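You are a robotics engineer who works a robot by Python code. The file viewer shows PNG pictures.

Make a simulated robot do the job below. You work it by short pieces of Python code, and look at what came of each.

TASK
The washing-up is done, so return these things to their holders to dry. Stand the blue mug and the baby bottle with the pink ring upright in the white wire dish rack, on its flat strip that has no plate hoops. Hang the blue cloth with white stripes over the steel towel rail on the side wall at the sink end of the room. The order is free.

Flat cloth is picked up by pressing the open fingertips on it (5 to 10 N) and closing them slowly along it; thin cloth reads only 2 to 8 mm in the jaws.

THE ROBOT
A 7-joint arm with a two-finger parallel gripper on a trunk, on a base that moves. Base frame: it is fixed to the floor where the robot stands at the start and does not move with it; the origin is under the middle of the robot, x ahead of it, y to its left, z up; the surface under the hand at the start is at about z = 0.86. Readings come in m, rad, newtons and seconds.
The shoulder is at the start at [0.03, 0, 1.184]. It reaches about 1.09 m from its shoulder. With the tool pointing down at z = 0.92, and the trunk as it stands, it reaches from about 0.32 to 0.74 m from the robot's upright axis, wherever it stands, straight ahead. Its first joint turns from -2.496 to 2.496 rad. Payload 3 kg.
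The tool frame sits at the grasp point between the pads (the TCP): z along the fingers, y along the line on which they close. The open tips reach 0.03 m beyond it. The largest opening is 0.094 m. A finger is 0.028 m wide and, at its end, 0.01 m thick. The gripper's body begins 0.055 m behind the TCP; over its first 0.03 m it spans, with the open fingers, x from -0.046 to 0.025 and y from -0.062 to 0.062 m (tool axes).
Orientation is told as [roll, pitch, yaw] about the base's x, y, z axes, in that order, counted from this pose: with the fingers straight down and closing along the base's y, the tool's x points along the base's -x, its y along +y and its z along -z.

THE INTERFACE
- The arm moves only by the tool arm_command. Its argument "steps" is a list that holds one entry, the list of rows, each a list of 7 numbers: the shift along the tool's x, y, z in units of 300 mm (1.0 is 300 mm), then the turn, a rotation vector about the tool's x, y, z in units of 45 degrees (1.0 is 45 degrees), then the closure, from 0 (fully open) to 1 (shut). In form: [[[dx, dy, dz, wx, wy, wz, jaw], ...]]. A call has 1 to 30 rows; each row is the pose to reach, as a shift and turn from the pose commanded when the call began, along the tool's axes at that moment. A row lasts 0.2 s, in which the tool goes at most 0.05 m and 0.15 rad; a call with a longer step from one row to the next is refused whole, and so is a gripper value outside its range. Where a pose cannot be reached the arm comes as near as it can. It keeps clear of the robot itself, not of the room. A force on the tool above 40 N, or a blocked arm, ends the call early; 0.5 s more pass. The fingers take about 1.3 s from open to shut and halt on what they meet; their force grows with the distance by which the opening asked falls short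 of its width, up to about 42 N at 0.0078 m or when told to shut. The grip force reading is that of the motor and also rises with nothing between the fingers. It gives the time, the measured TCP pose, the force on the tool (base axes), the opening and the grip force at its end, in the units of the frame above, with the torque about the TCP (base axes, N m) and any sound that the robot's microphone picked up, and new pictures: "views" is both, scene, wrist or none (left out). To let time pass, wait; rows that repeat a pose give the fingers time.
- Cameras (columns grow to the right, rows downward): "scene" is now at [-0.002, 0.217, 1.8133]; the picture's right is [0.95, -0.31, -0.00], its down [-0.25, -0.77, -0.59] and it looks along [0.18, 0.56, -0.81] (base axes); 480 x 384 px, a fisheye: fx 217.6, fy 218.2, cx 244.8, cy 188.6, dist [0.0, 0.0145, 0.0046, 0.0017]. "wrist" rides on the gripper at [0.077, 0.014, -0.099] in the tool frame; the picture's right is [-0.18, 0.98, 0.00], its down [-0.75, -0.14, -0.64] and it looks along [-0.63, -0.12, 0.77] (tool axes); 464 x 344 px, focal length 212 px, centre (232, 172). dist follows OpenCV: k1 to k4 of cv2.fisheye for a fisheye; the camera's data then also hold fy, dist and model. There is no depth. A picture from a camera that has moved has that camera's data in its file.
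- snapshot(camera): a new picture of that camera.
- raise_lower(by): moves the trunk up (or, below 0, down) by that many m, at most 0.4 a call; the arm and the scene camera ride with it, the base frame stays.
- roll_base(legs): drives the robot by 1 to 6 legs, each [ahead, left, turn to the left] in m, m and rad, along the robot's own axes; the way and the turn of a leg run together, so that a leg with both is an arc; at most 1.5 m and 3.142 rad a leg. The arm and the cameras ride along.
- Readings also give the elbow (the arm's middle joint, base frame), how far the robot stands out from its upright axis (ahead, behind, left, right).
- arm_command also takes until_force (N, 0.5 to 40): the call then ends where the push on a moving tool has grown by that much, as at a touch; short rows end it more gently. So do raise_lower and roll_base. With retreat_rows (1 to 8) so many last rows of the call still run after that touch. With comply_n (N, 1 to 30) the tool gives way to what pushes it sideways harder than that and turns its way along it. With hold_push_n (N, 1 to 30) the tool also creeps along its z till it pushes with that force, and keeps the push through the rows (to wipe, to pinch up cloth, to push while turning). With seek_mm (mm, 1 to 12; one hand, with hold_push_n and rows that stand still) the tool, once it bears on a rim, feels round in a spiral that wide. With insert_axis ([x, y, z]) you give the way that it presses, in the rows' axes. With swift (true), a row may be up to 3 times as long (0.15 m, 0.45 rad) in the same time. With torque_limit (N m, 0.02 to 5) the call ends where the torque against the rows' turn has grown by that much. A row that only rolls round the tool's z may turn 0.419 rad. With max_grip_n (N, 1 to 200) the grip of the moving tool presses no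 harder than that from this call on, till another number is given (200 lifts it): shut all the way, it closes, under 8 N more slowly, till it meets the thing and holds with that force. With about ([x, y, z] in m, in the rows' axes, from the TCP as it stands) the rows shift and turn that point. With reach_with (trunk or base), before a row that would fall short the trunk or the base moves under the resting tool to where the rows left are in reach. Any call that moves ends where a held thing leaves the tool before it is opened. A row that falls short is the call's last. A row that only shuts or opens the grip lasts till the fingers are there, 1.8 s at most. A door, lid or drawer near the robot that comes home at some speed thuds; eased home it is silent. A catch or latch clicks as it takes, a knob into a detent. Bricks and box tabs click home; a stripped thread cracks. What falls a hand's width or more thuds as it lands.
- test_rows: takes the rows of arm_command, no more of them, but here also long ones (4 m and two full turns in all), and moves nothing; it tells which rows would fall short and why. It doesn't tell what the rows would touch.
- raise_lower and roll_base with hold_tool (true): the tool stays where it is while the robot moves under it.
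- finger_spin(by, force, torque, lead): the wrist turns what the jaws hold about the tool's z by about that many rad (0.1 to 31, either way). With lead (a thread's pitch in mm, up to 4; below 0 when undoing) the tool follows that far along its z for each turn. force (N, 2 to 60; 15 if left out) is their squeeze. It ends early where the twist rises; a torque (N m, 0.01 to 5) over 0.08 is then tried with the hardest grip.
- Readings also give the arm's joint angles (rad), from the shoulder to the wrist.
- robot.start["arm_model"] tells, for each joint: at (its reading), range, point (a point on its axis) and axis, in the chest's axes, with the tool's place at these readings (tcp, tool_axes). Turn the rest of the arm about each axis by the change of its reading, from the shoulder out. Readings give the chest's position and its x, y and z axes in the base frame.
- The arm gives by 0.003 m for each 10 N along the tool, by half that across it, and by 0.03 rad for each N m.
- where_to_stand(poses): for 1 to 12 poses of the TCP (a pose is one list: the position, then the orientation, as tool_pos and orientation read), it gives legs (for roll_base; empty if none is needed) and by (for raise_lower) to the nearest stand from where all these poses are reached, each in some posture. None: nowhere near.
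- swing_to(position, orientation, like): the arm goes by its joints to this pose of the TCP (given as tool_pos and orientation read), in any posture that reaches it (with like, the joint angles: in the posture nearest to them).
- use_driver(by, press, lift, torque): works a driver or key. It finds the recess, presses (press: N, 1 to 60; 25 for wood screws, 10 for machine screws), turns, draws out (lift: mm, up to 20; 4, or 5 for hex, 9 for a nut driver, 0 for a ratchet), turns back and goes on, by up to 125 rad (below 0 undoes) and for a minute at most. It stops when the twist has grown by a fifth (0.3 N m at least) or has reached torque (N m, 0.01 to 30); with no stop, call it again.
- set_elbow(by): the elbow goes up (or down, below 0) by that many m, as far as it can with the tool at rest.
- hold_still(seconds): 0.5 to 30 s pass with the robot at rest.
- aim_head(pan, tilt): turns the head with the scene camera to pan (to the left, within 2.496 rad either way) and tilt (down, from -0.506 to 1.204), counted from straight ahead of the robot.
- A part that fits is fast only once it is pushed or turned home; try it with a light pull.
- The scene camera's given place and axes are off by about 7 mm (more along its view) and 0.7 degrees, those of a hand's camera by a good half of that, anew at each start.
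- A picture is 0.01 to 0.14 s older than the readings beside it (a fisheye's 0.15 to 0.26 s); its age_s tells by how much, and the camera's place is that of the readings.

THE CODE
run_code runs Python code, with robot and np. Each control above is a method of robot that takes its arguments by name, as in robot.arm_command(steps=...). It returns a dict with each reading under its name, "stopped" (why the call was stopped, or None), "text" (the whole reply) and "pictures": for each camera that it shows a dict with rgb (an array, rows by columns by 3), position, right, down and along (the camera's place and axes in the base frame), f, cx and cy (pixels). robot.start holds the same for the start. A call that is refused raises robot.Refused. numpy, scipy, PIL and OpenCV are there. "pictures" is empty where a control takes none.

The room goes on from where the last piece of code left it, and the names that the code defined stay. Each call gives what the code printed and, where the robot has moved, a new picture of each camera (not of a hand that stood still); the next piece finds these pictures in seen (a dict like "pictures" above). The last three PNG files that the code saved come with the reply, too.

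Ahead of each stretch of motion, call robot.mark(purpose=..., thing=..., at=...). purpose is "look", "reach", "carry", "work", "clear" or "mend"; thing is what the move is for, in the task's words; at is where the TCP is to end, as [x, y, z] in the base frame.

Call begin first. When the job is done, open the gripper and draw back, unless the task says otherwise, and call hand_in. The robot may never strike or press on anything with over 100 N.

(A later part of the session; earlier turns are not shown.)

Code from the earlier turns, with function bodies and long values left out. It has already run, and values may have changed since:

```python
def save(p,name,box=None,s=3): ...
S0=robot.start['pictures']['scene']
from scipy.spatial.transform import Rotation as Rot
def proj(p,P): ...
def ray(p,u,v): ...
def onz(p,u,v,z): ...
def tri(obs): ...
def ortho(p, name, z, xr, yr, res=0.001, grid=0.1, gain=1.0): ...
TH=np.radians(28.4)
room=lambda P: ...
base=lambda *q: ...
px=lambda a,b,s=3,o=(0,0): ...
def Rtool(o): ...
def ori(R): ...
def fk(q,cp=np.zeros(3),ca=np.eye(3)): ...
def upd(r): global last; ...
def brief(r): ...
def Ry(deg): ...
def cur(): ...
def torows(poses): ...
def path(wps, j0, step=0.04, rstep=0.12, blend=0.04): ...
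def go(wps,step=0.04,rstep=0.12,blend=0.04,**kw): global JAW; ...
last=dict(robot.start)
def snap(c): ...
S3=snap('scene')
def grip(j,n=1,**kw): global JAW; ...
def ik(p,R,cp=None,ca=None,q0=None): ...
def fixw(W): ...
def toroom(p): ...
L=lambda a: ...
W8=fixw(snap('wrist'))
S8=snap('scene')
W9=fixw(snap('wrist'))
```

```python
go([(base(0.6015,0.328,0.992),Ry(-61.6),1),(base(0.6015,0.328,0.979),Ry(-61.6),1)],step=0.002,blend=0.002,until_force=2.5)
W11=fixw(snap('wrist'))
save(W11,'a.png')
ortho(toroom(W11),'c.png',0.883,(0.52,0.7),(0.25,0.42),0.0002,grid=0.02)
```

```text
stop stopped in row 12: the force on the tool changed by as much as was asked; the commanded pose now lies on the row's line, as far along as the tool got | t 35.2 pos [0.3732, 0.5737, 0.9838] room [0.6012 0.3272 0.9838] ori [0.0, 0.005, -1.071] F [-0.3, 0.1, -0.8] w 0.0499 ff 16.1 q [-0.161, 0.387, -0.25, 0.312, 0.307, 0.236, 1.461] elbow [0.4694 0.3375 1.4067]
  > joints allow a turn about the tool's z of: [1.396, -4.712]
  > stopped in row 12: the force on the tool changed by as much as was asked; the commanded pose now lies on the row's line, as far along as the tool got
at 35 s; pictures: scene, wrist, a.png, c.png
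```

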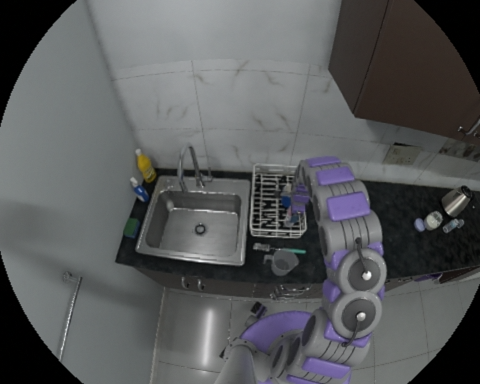

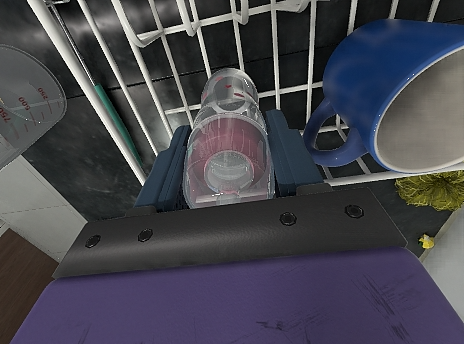

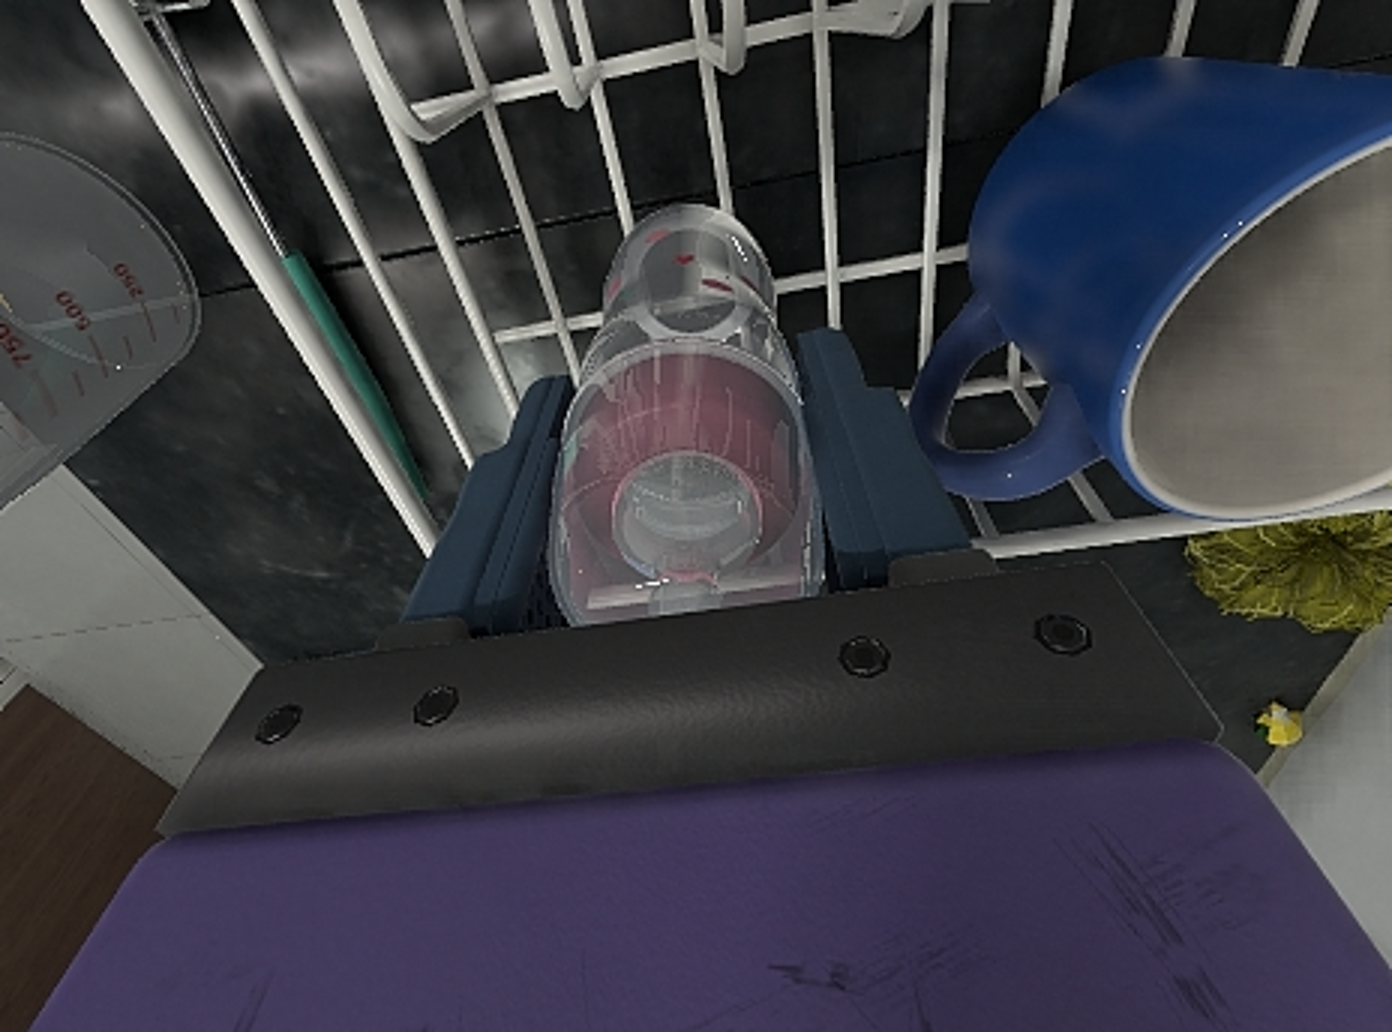

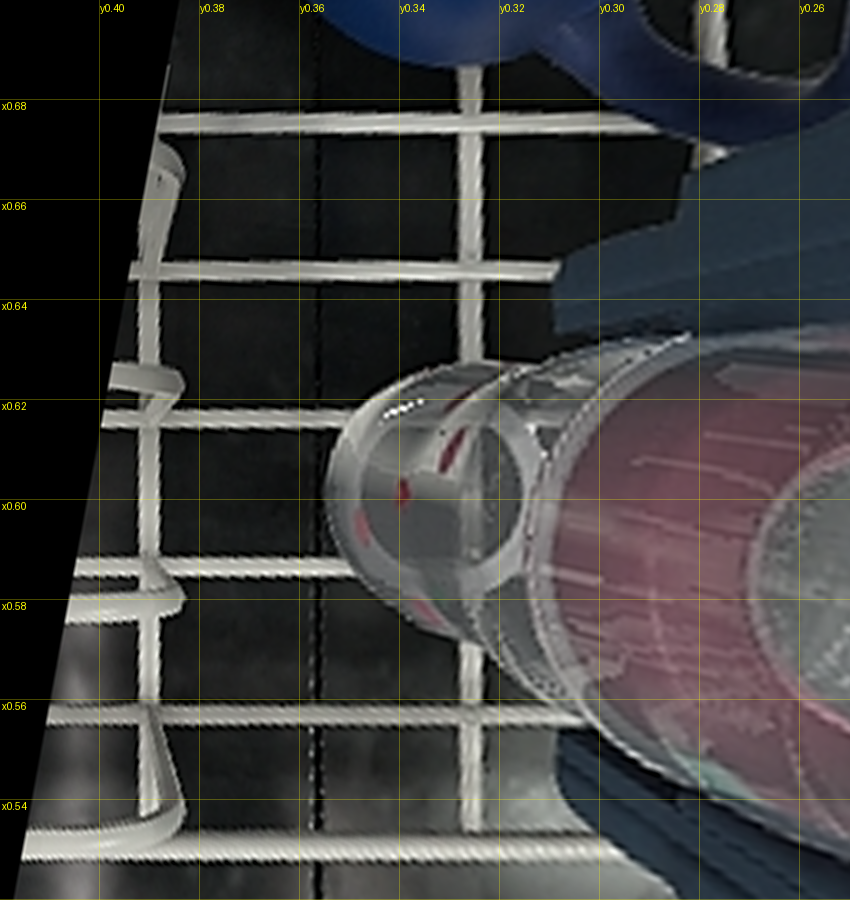

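```python
robot.mark(purpose='clear',thing='baby bottle with the pink ring',at=L(base(0.601,0.327,1.085)))
grip(0.26)
robot.mark(purpose='reach',thing='blue cloth with white stripes',at=L(base(0.376,0.045,0.893)))
go([(base(0.601,0.327,1.095),Ry(-61.6),0.26),(base(0.53,0.22,1.085),Ry(-61.6),0.3),(base(0.376,0.045,0.975),Ry(-61.6),0.42),(base(0.376,0.045,0.925),Ry(-61.6),0.42)],step=0.03,blend=0.025)
W12=fixw(snap('wrist'));S12=snap('scene')
save(W12,'a.png');save(S12,'b.png',(230,140,400,310),6)
ortho(toroom(W12),'c.png',0.863,(0.25,0.65),(-0.15,0.25),0.0005,grid=0.05)
```

```text
stop None | t 35.9 pos [0.3729, 0.574, 0.9835] room [0.601  0.3276 0.9835] ori [-0.002, 0.005, -1.071] F [-0.4, -1.0, -0.7] w 0.07 ff 0.0 q [-0.161, 0.387, -0.251, 0.312, 0.305, 0.237, 1.463] elbow [0.4694 0.3375 1.4067]
  > mean force: [0.03, 0.02, 0.06]
  > joints allow a turn about the tool's z of: [1.396, -4.712]
stop None | t 40.9 pos [0.31, 0.2207, 0.9246] room [0.3777 0.0467 0.9246] ori [0.004, 0.0, -1.077] F [0.0, 0.4, 0.1] w 0.0532 ff 0.1 q [0.241, 0.377, -0.012, 0.45, 0.063, 0.068, 0.798] elbow [0.3437 0.0753 1.3818]
  > joints allow a turn about the tool's z of: [2.618, -4.363]
at 41 s; pictures: scene, wrist, a.png, b.png, c.png
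```

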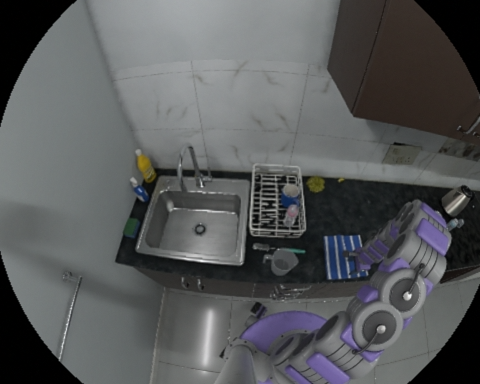

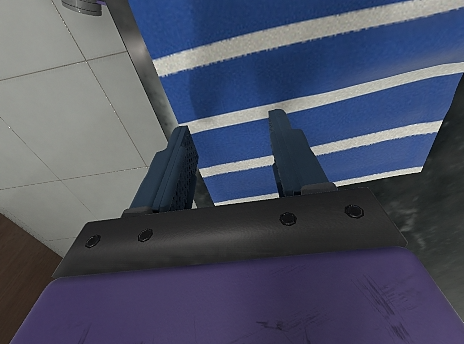

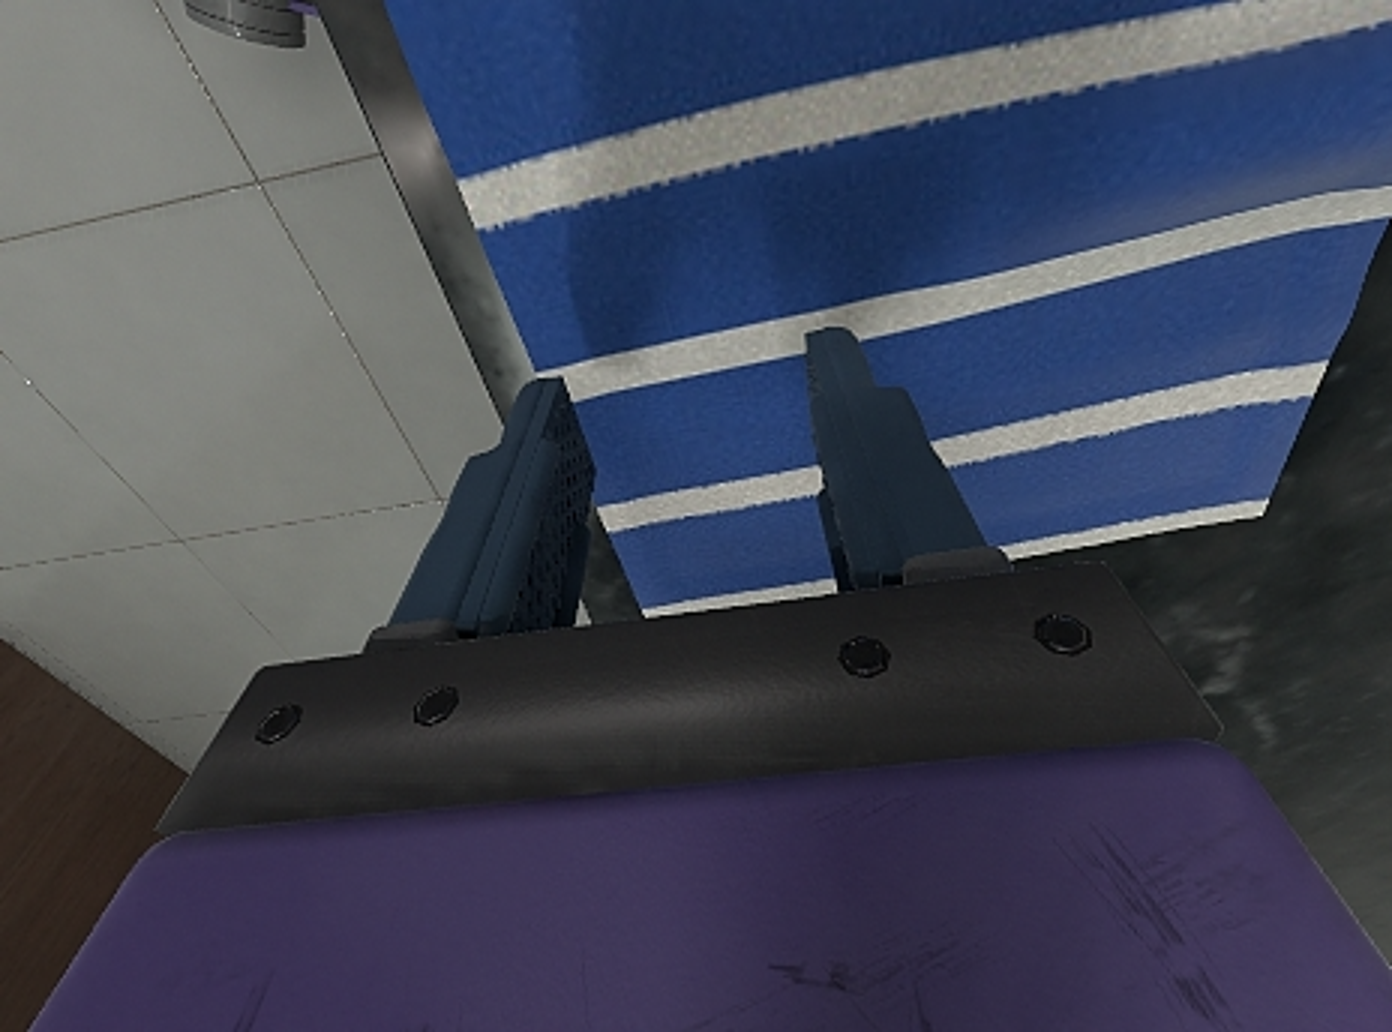

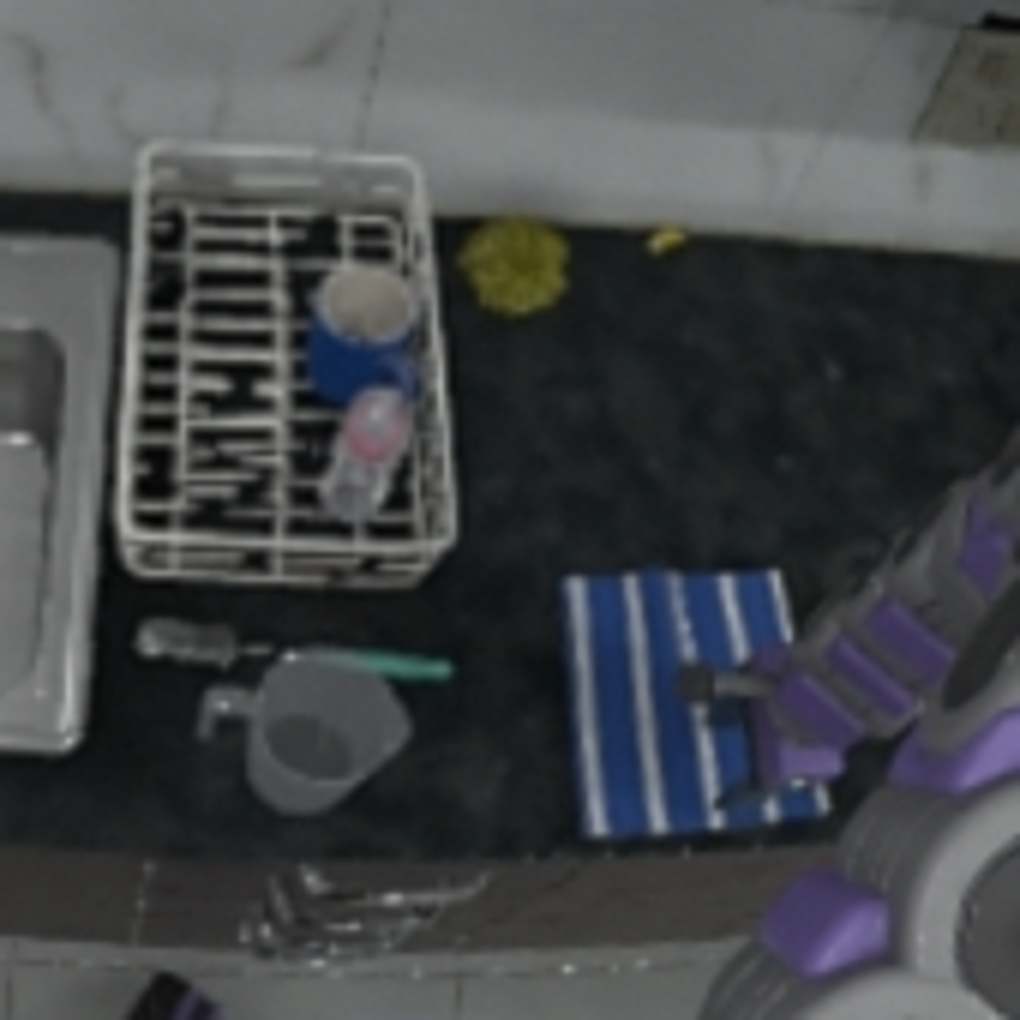

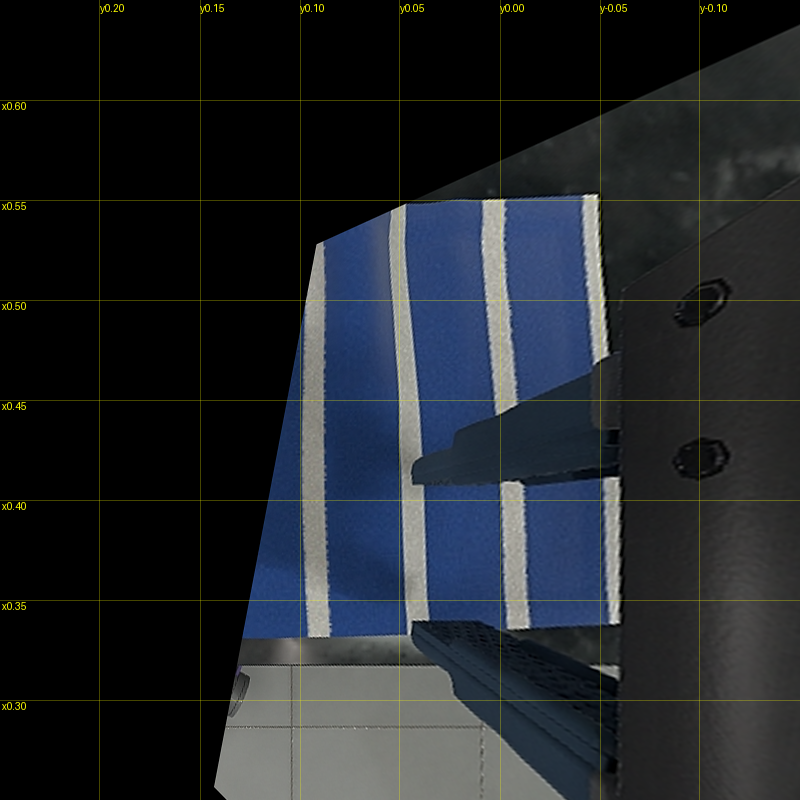

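```python
go([(base(0.376,0.045,0.884),Ry(-61.6),0.42)],step=0.003,until_force=5)
robot.mark(purpose='work',thing='blue cloth with white stripes',at=L(last['tool_pos']))
rows=[[0,0,0,0,0,0,0.42]]*3+[[0,0,0,0,0,0,float(j)] for j in np.linspace(0.42,1,13)[1:]]+[[0,0,0,0,0,0,1.0]]
r=upd(robot.arm_command(steps=[rows],hold_push_n=7,max_grip_n=200));JAW=1.0;brief(r)
W13=fixw(snap('wrist'));save(W13,'a.png')
```

```text
stop stopped in row 13: the force on the tool changed by as much as was asked; the commanded pose now lies on the row's line, as far along as the tool got | t 44.0 pos [0.3086, 0.2161, 0.8936] room [0.3742 0.0433 0.8936] ori [0.004, 0.0, -1.077] F [0.6, 0.0, 2.3] w 0.0532 ff 0.1 q [0.246, 0.405, -0.012, 0.438, 0.063, 0.058, 0.792] elbow [0.3514 0.0713 1.3525]
  > joints allow a turn about the tool's z of: [2.618, -4.189]
  > stopped in row 13: the force on the tool changed by as much as was asked; the commanded pose now lies on the row's line, as far along as the tool got
stop None | t 54.4 pos [0.3105, 0.2181, 0.8932] room [0.3769 0.0442 0.8932] ori [-0.001, 0.003, -1.073] F [-1.5, 0.5, 7.4] w 0.0076 ff 15.7 q [0.246, 0.407, -0.014, 0.435, 0.065, 0.063, 0.789] elbow [0.3484 0.0681 1.3514]
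  > mean force: [-0.22, 0.05, 6.97]
  > joints allow a turn about the tool's z of: [2.618, -4.189]
at 54 s; pictures: scene, wrist, a.png
```

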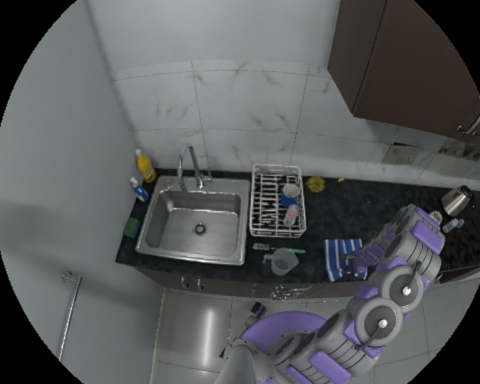

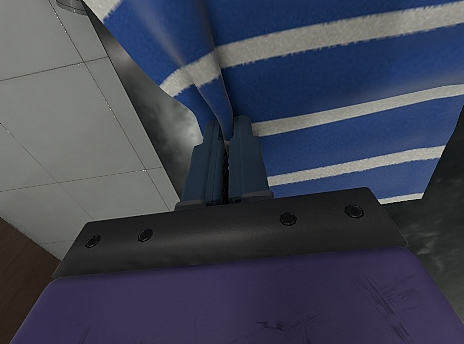

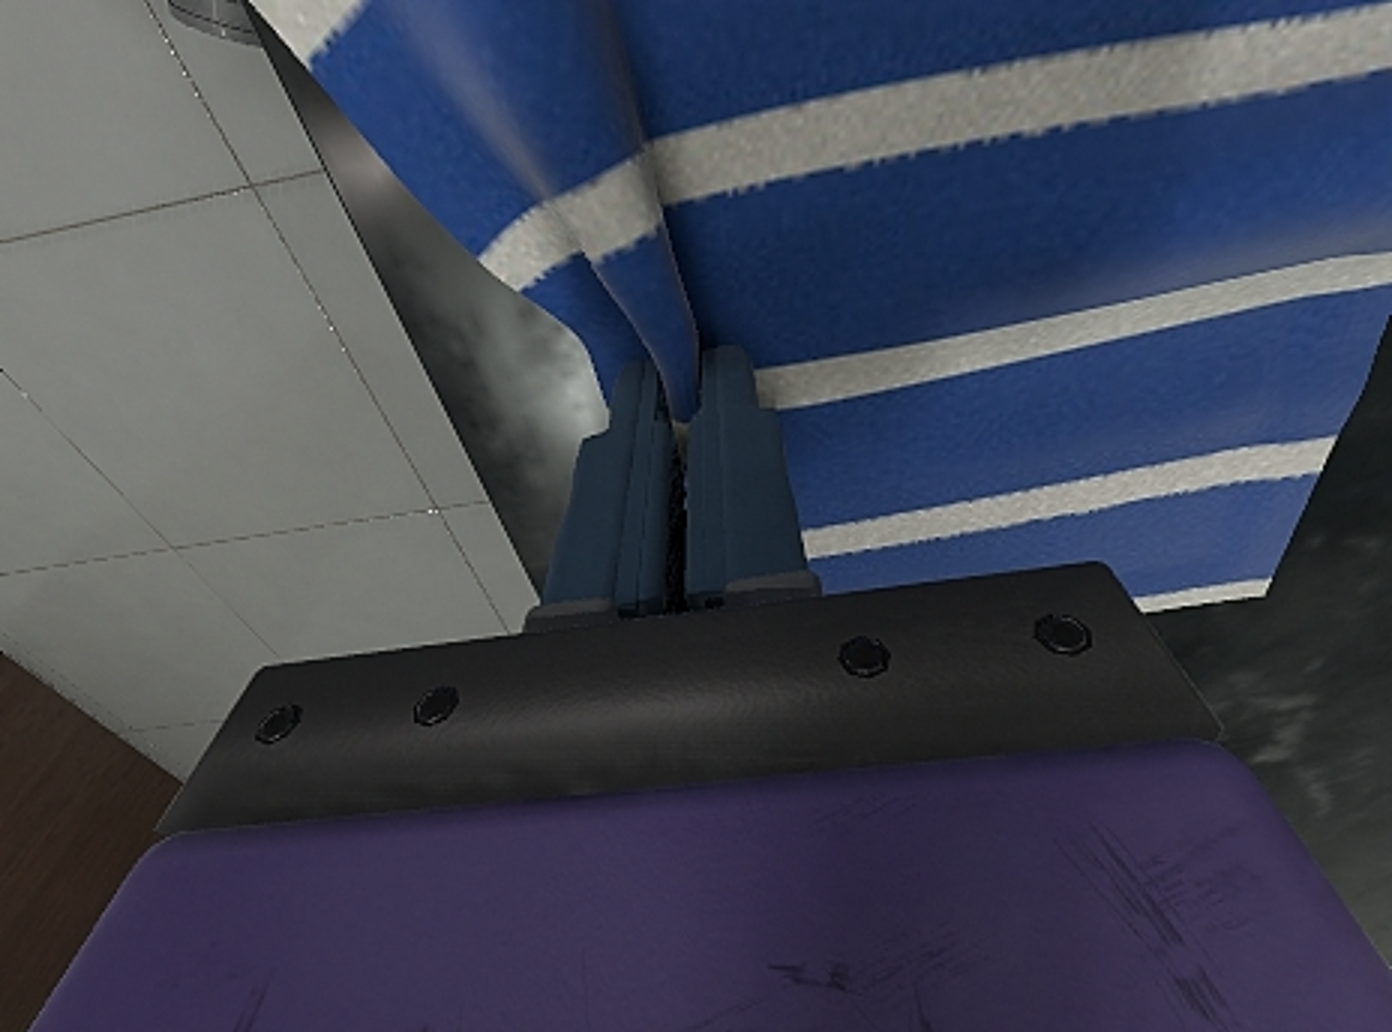

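```python
def Rt(head,tilt): return Rot.from_euler('z',head,degrees=True).as_matrix()@Rot.from_euler('y',-tilt,degrees=True).as_matrix()@Ry(-90)
b=np.array([*last['robot x, y, heading'][:2],0])
wp=[(base(0.385,0.045,0.96),Ry(-61.6),1),(base(0.44,0.05,1.12),Ry(-66),1),(b+[0.53,0,1.37],Rt(0,42),1)]
t=robot.test_rows(steps=[torows(wp+[(b+[0.66,0,1.39],Rt(0,42),1),(b+[0.66,0,1.22],Rt(0,42),1),(b+[0.58,0,1.15],Rt(0,42),1),(b+[0.50,0,1.2],Rt(0,42),1)])])['text'];print(t)
if 'would fall short' not in t:
    robot.mark(purpose='carry',thing='blue cloth with white stripes',at=L(base(-0.05,1.06,1.16)))
    go(wp,step=0.027,rstep=0.09)
    W14=fixw(snap('wrist'));S14=snap('scene');save(W14,'a.png');save(S14,'b.png')
```

```text
would fall short: row 7 (row 7: joint 4 at its end (1 is at the shoulder); short by 0.032 m and 0.0 rad; the last pose is in reach with the trunk moved by -0.1 m; with reach_with the robot looks for a place from which the rows are in reach)
at 54 s; pictures: scene, wrist
```

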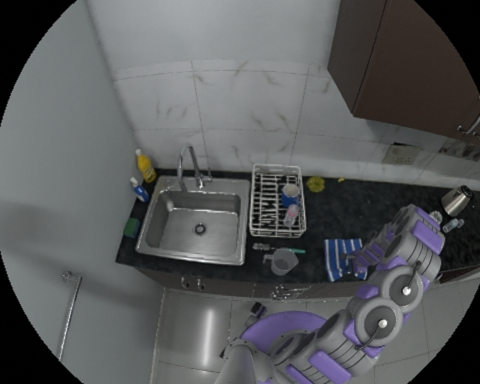

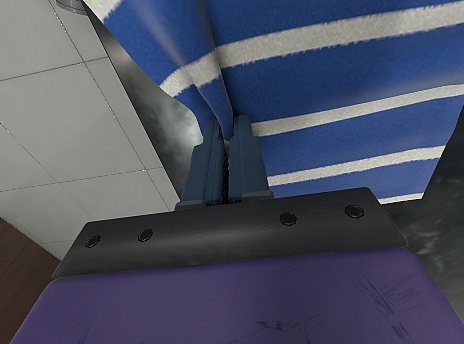

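```python
t=robot.test_rows(steps=[torows(wp+[(b+[0.76,0,1.39],Rt(0,42),1),(b+[0.76,0,1.22],Rt(0,42),1),(b+[0.66,0,1.14],Rt(0,42),1),(b+[0.57,0,1.22],Rt(0,42),1)])])['text'];print(t)
if 'would fall short' not in t:
    robot.mark(purpose='carry',thing='blue cloth with white stripes',at=L(base(-0.05,1.06,1.16)))
    go(wp,step=0.027,rstep=0.09)
    W14=fixw(snap('wrist'));S14=snap('scene');save(W14,'a.png');save(S14,'b.png');print(last['stands out'])
```

```text
every row is in reach
stop None | t 59.6 pos [0.3485, 0.3278, 1.3682] room [0.4625 0.1226 1.3682] ori [0.729, -0.001, -1.574] F [-0.5, 0.2, -0.6] w 0.0046 ff 41.9 q [0.017, 0.0, -0.045, 0.56, 0.435, 0.061, 1.192] elbow [0.1761 0.2938 1.6892]
  > joints allow a turn about the tool's z of: [2.443, -5.585]
[0.557, 0.288, 0.271, 0.256]
at 60 s; pictures: scene, wrist, a.png, b.png
```

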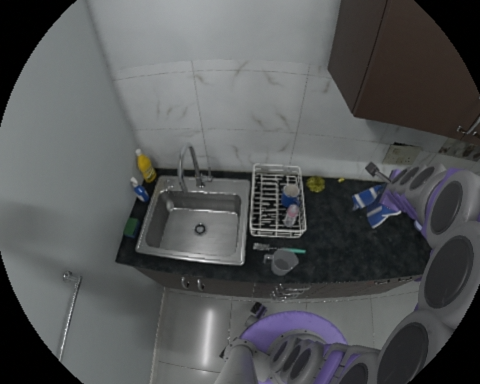

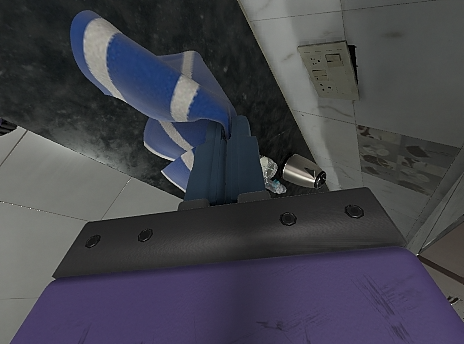

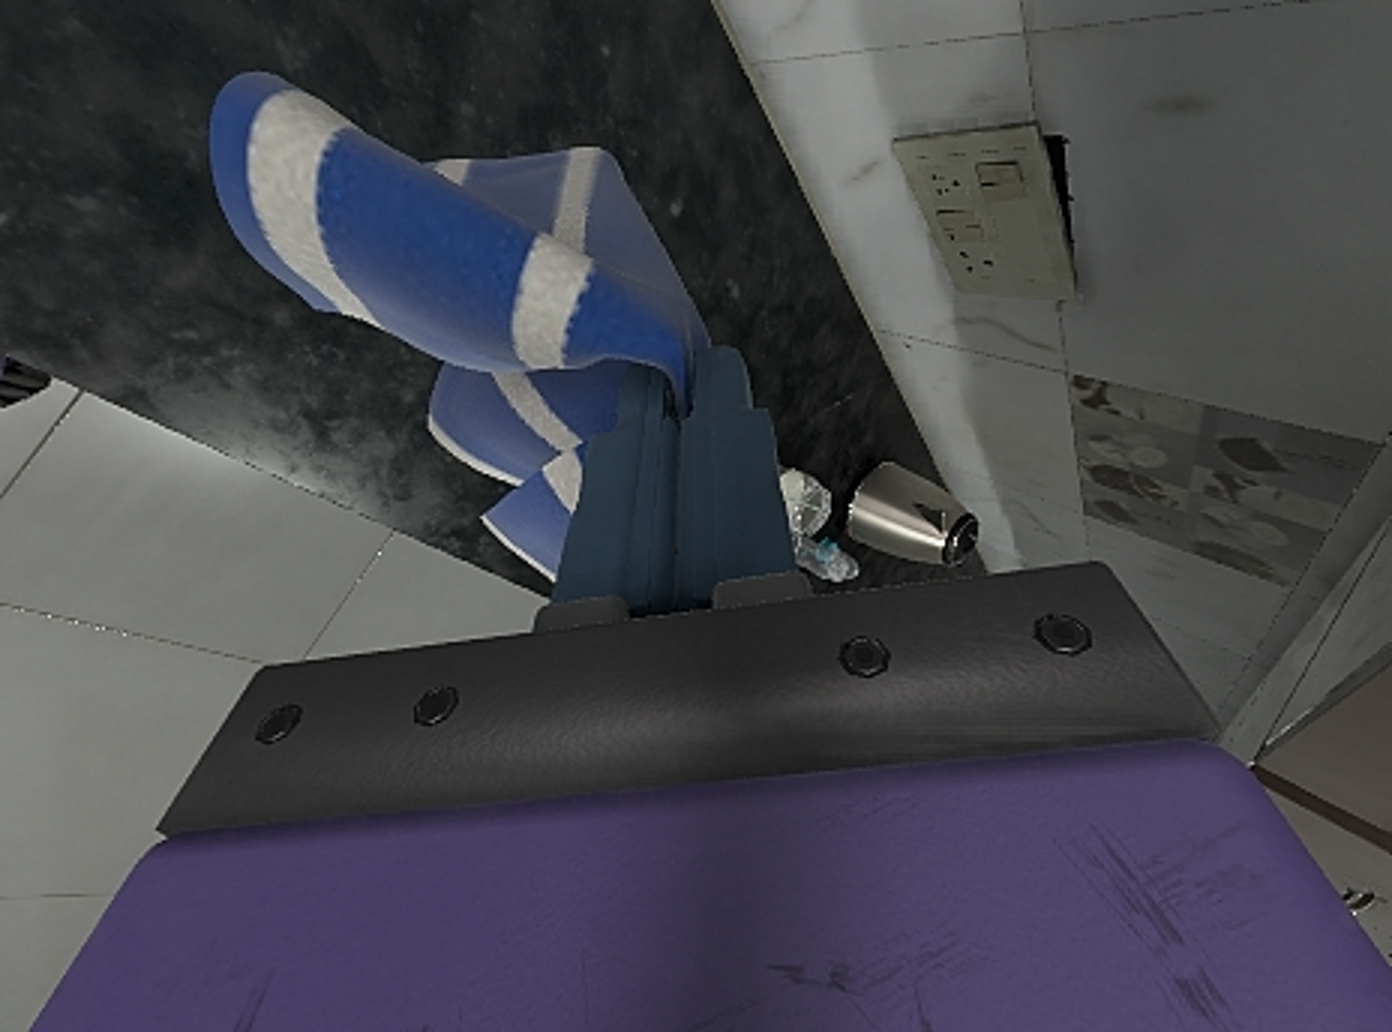

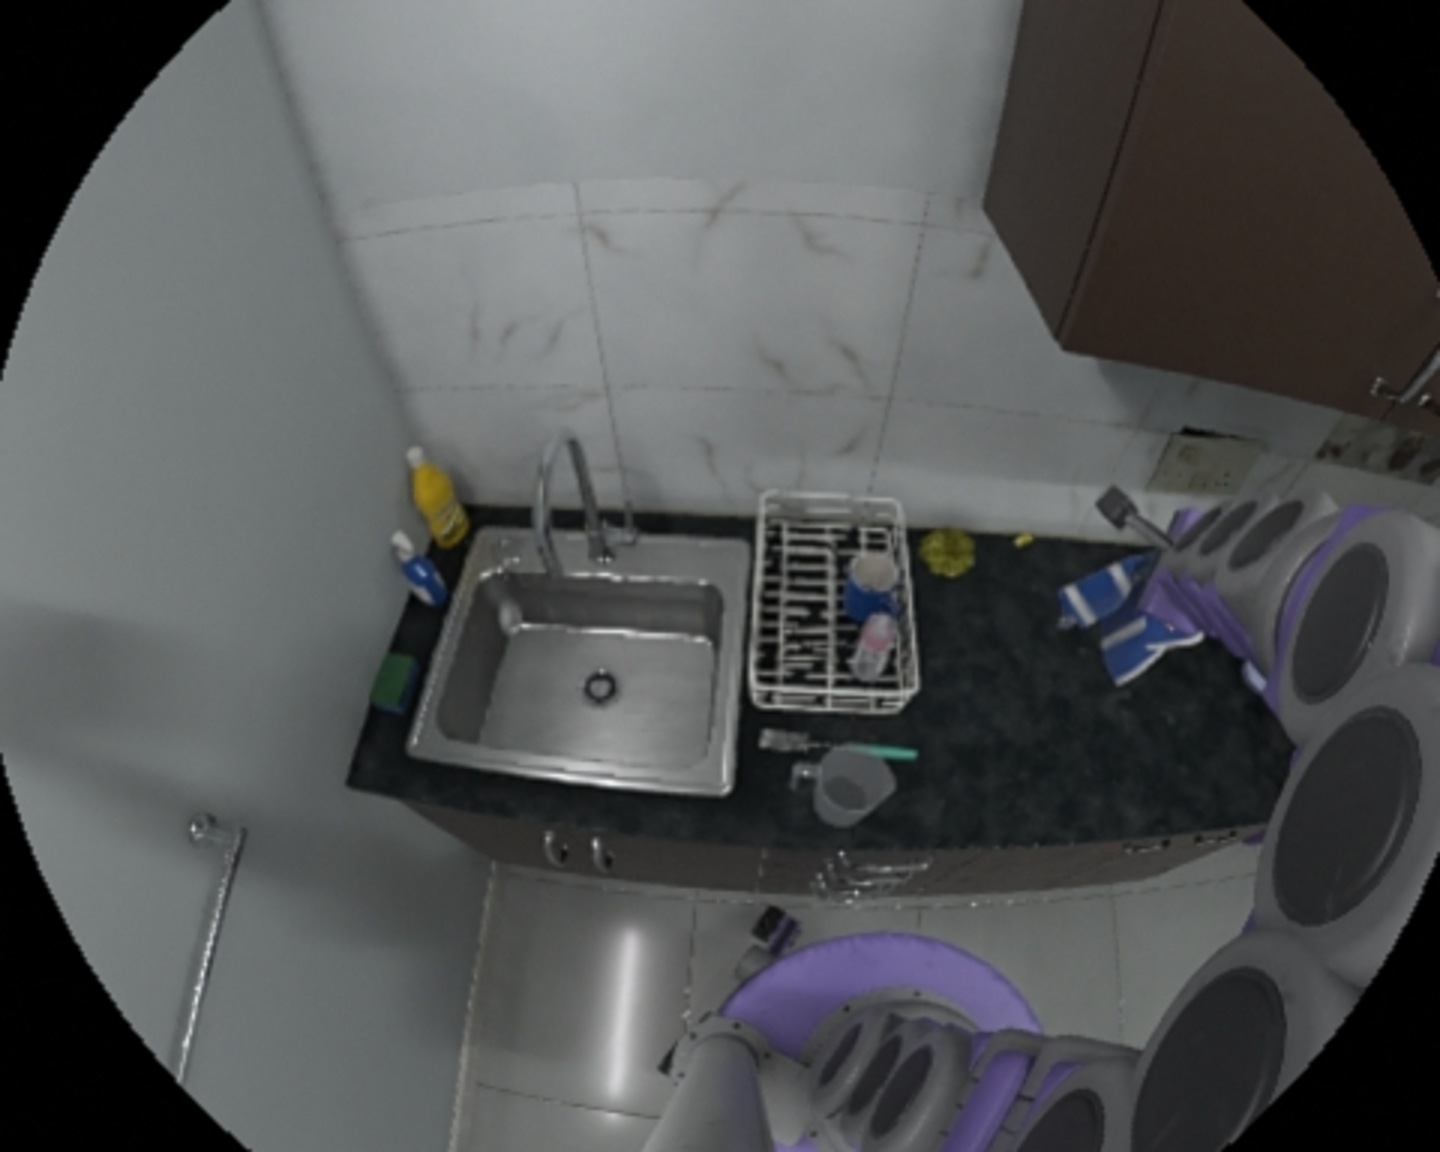

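```python
w=onz(W8,*px(110,172),0.03)-b;print('wheel',w,np.linalg.norm(w[:2]))
d=base(-0.11,0.01,0)
r=upd(robot.roll_base(legs=[[float(d[0]),float(d[1]),0.0],[0,0,float(TH+np.pi/2)]]));brief(r);print(r['robot x, y, heading'],room([*r['robot x, y, heading'][:2],0]))
W15=fixw(snap('wrist'));S15=snap('scene');save(W15,'a.png');save(S15,'b.png')
```

```text
wheel [-0.2931 -0.3209  0.03  ] 0.43458470700452345
stop None | t 67.8 pos [-0.5268, 0.7512, 1.3684] room [-0.1061  0.9114  1.3684] ori [0.734, 0.002, 0.482] F [-0.2, -0.4, 0.0] w 0.0045 ff 42.0 q [0.019, 0.0, -0.04, 0.56, 0.431, 0.059, 1.187] elbow [-0.1245  0.5777  1.6883]
[-0.2812, 0.2854, 2.059] [-0.1116  0.3848  0.    ]
at 68 s; pictures: scene, wrist, a.png, b.png
```

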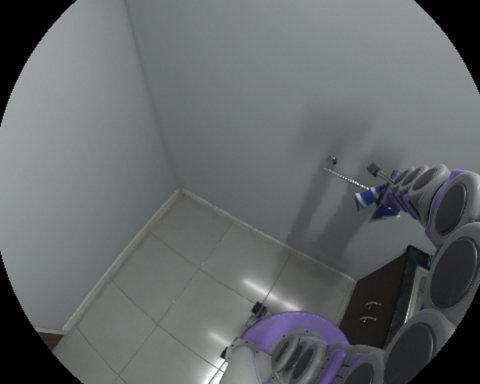

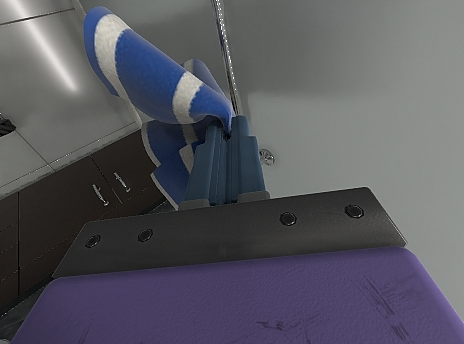

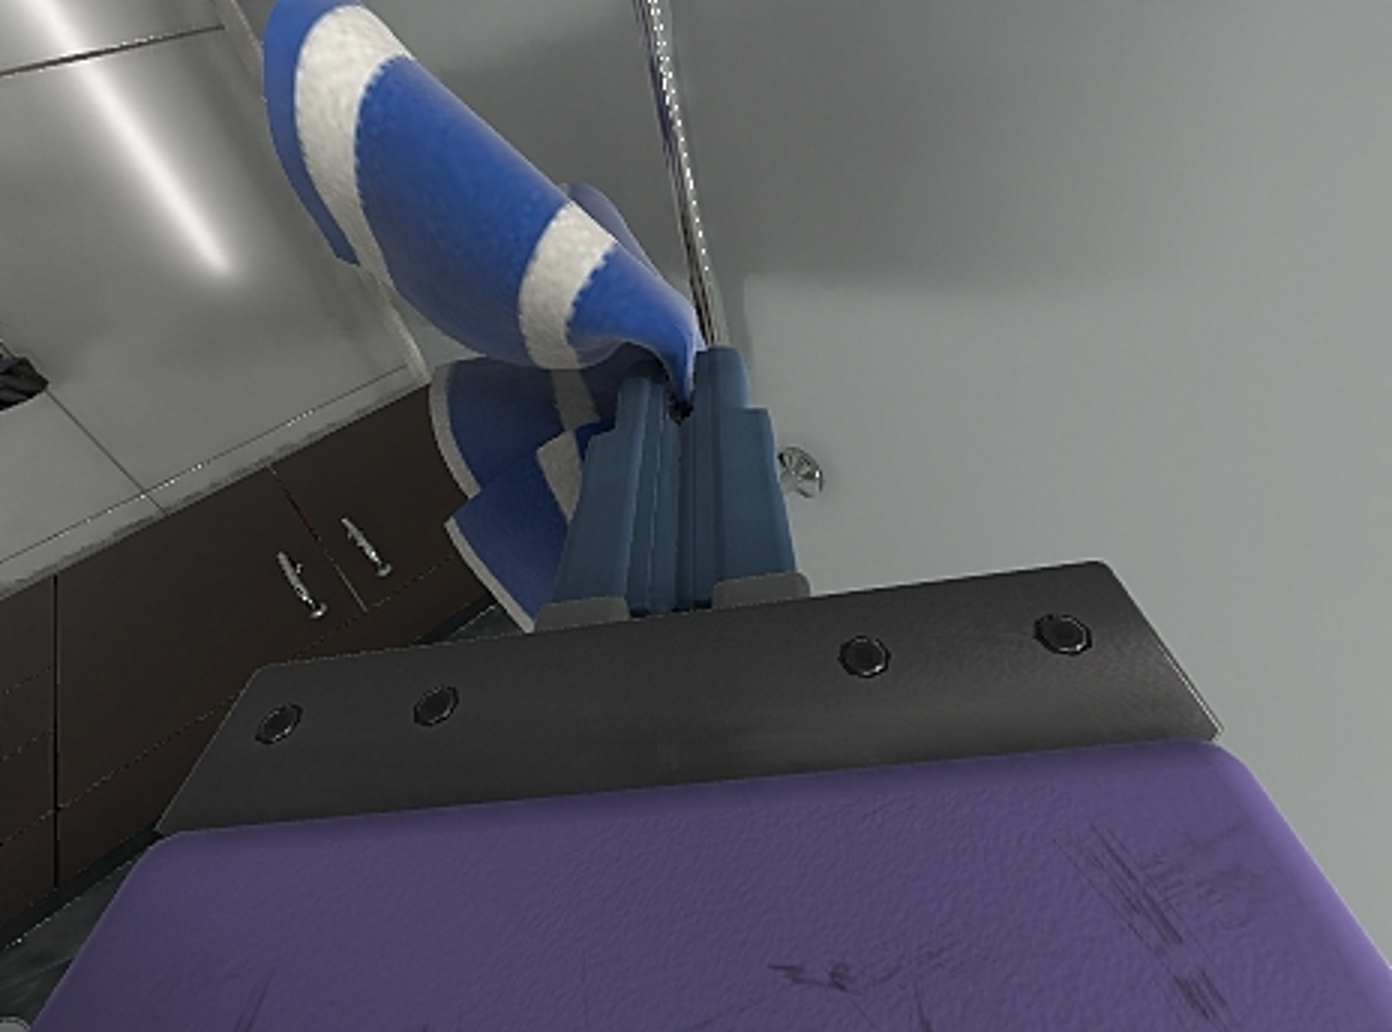

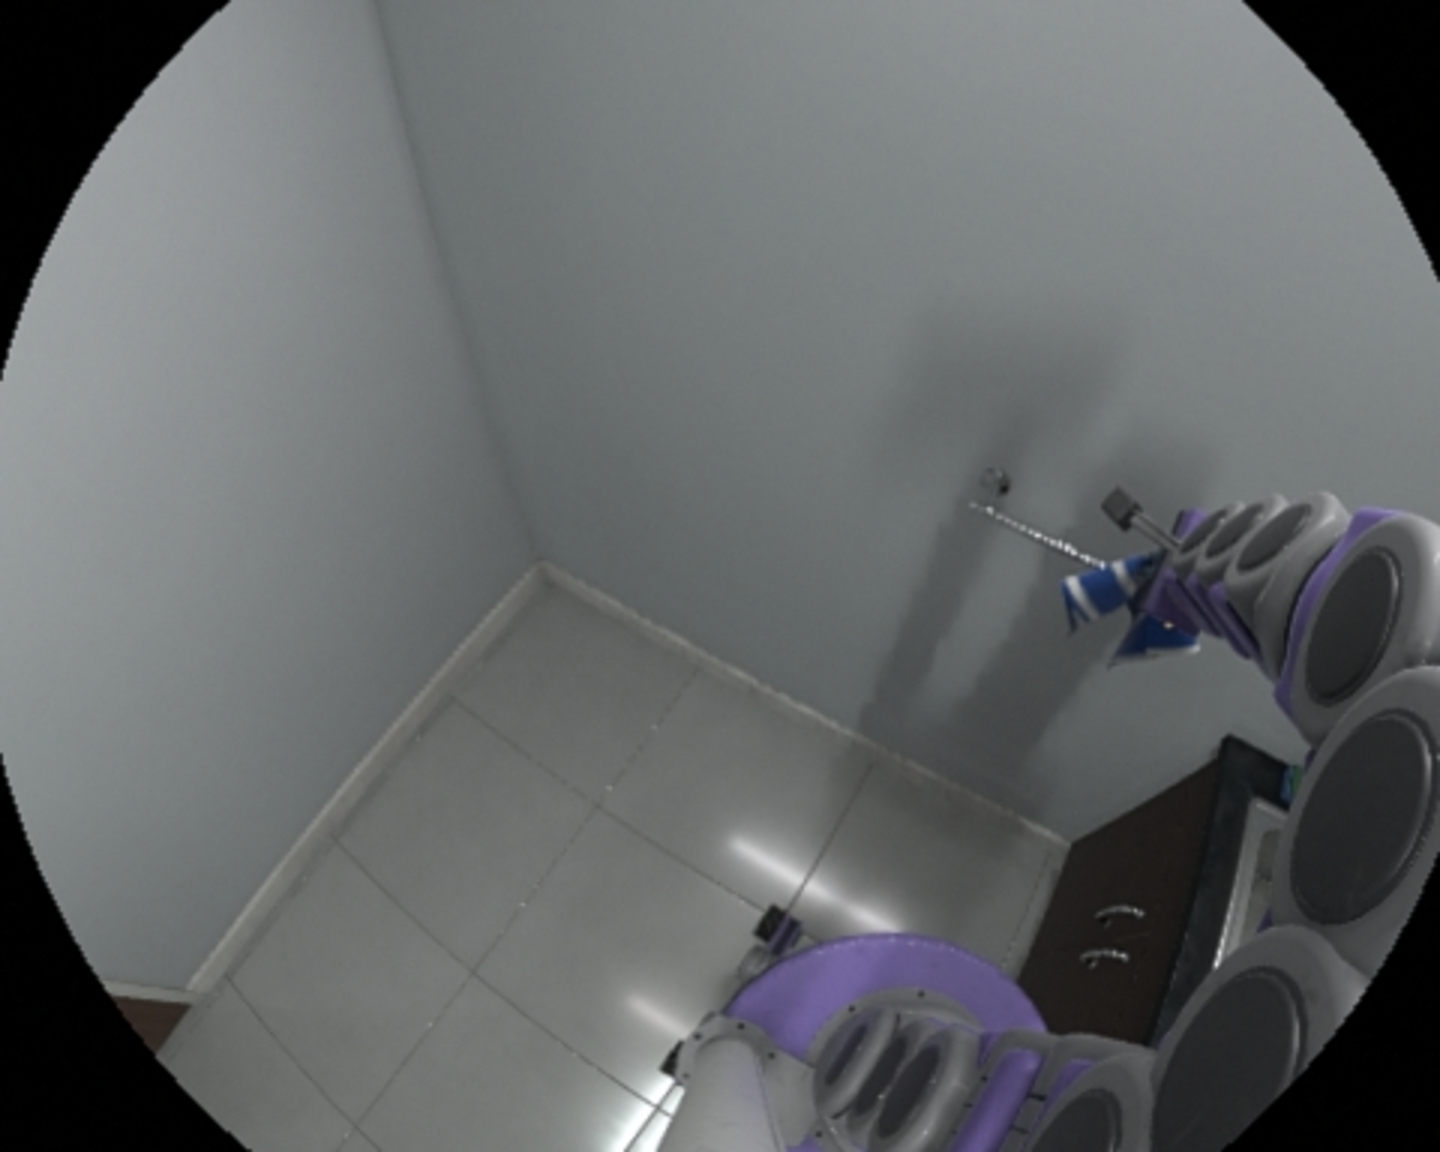

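```python
W15=fixw(snap('wrist'));S15=snap('scene')
X,e=tri([(W15,*px(802,472)),(S14,*px(203,828)),(S3,*px(53,770)),(S0,*px(343,459))]);print('flange R',room(X),e)
X,e=tri([(S15,*px(996,481)),(S0,*px(138,613))]);print('flange L',room(X),e)
def line_vz(obs):
    A=[];B=[]
    for p,a,b_ in obs:
        r_=room(ray(p,*px(a,b_)));c=room(p['position']);n=np.array([r_[2],-r_[1]]);n/=np.linalg.norm(n);A.append(n);B.append(n@c[1:])
    A=np.array(A);B=np.array(B);s=np.linalg.lstsq(A,B,rcond=None)[0];return s,A@s-B
RO=[(W15,648,2),(W15,709,340),(S15,1060,546),(S14,212,945),(S0,255,548)]
print(line_vz(RO))
save(W15,'a.png');save(S15,'b.png',(315,145,425,245),10)
```

```text
flange R [0.1647 1.1849 1.1362] [array([1.6, 0.1]), array([ 0.6, -0.3]), array([0.3, 1.1]), array([ 0.1, -0.3])]
flange L [-0.2834  1.1583  1.156 ] [array([ 0.7, -0.6]), array([0.2, 0.8])]
(array([1.0911, 1.1594]), array([ 0.0004, -0.0024, -0.0061,  0.0071,  0.001 ]))
at 69 s; pictures: a.png, b.png
```

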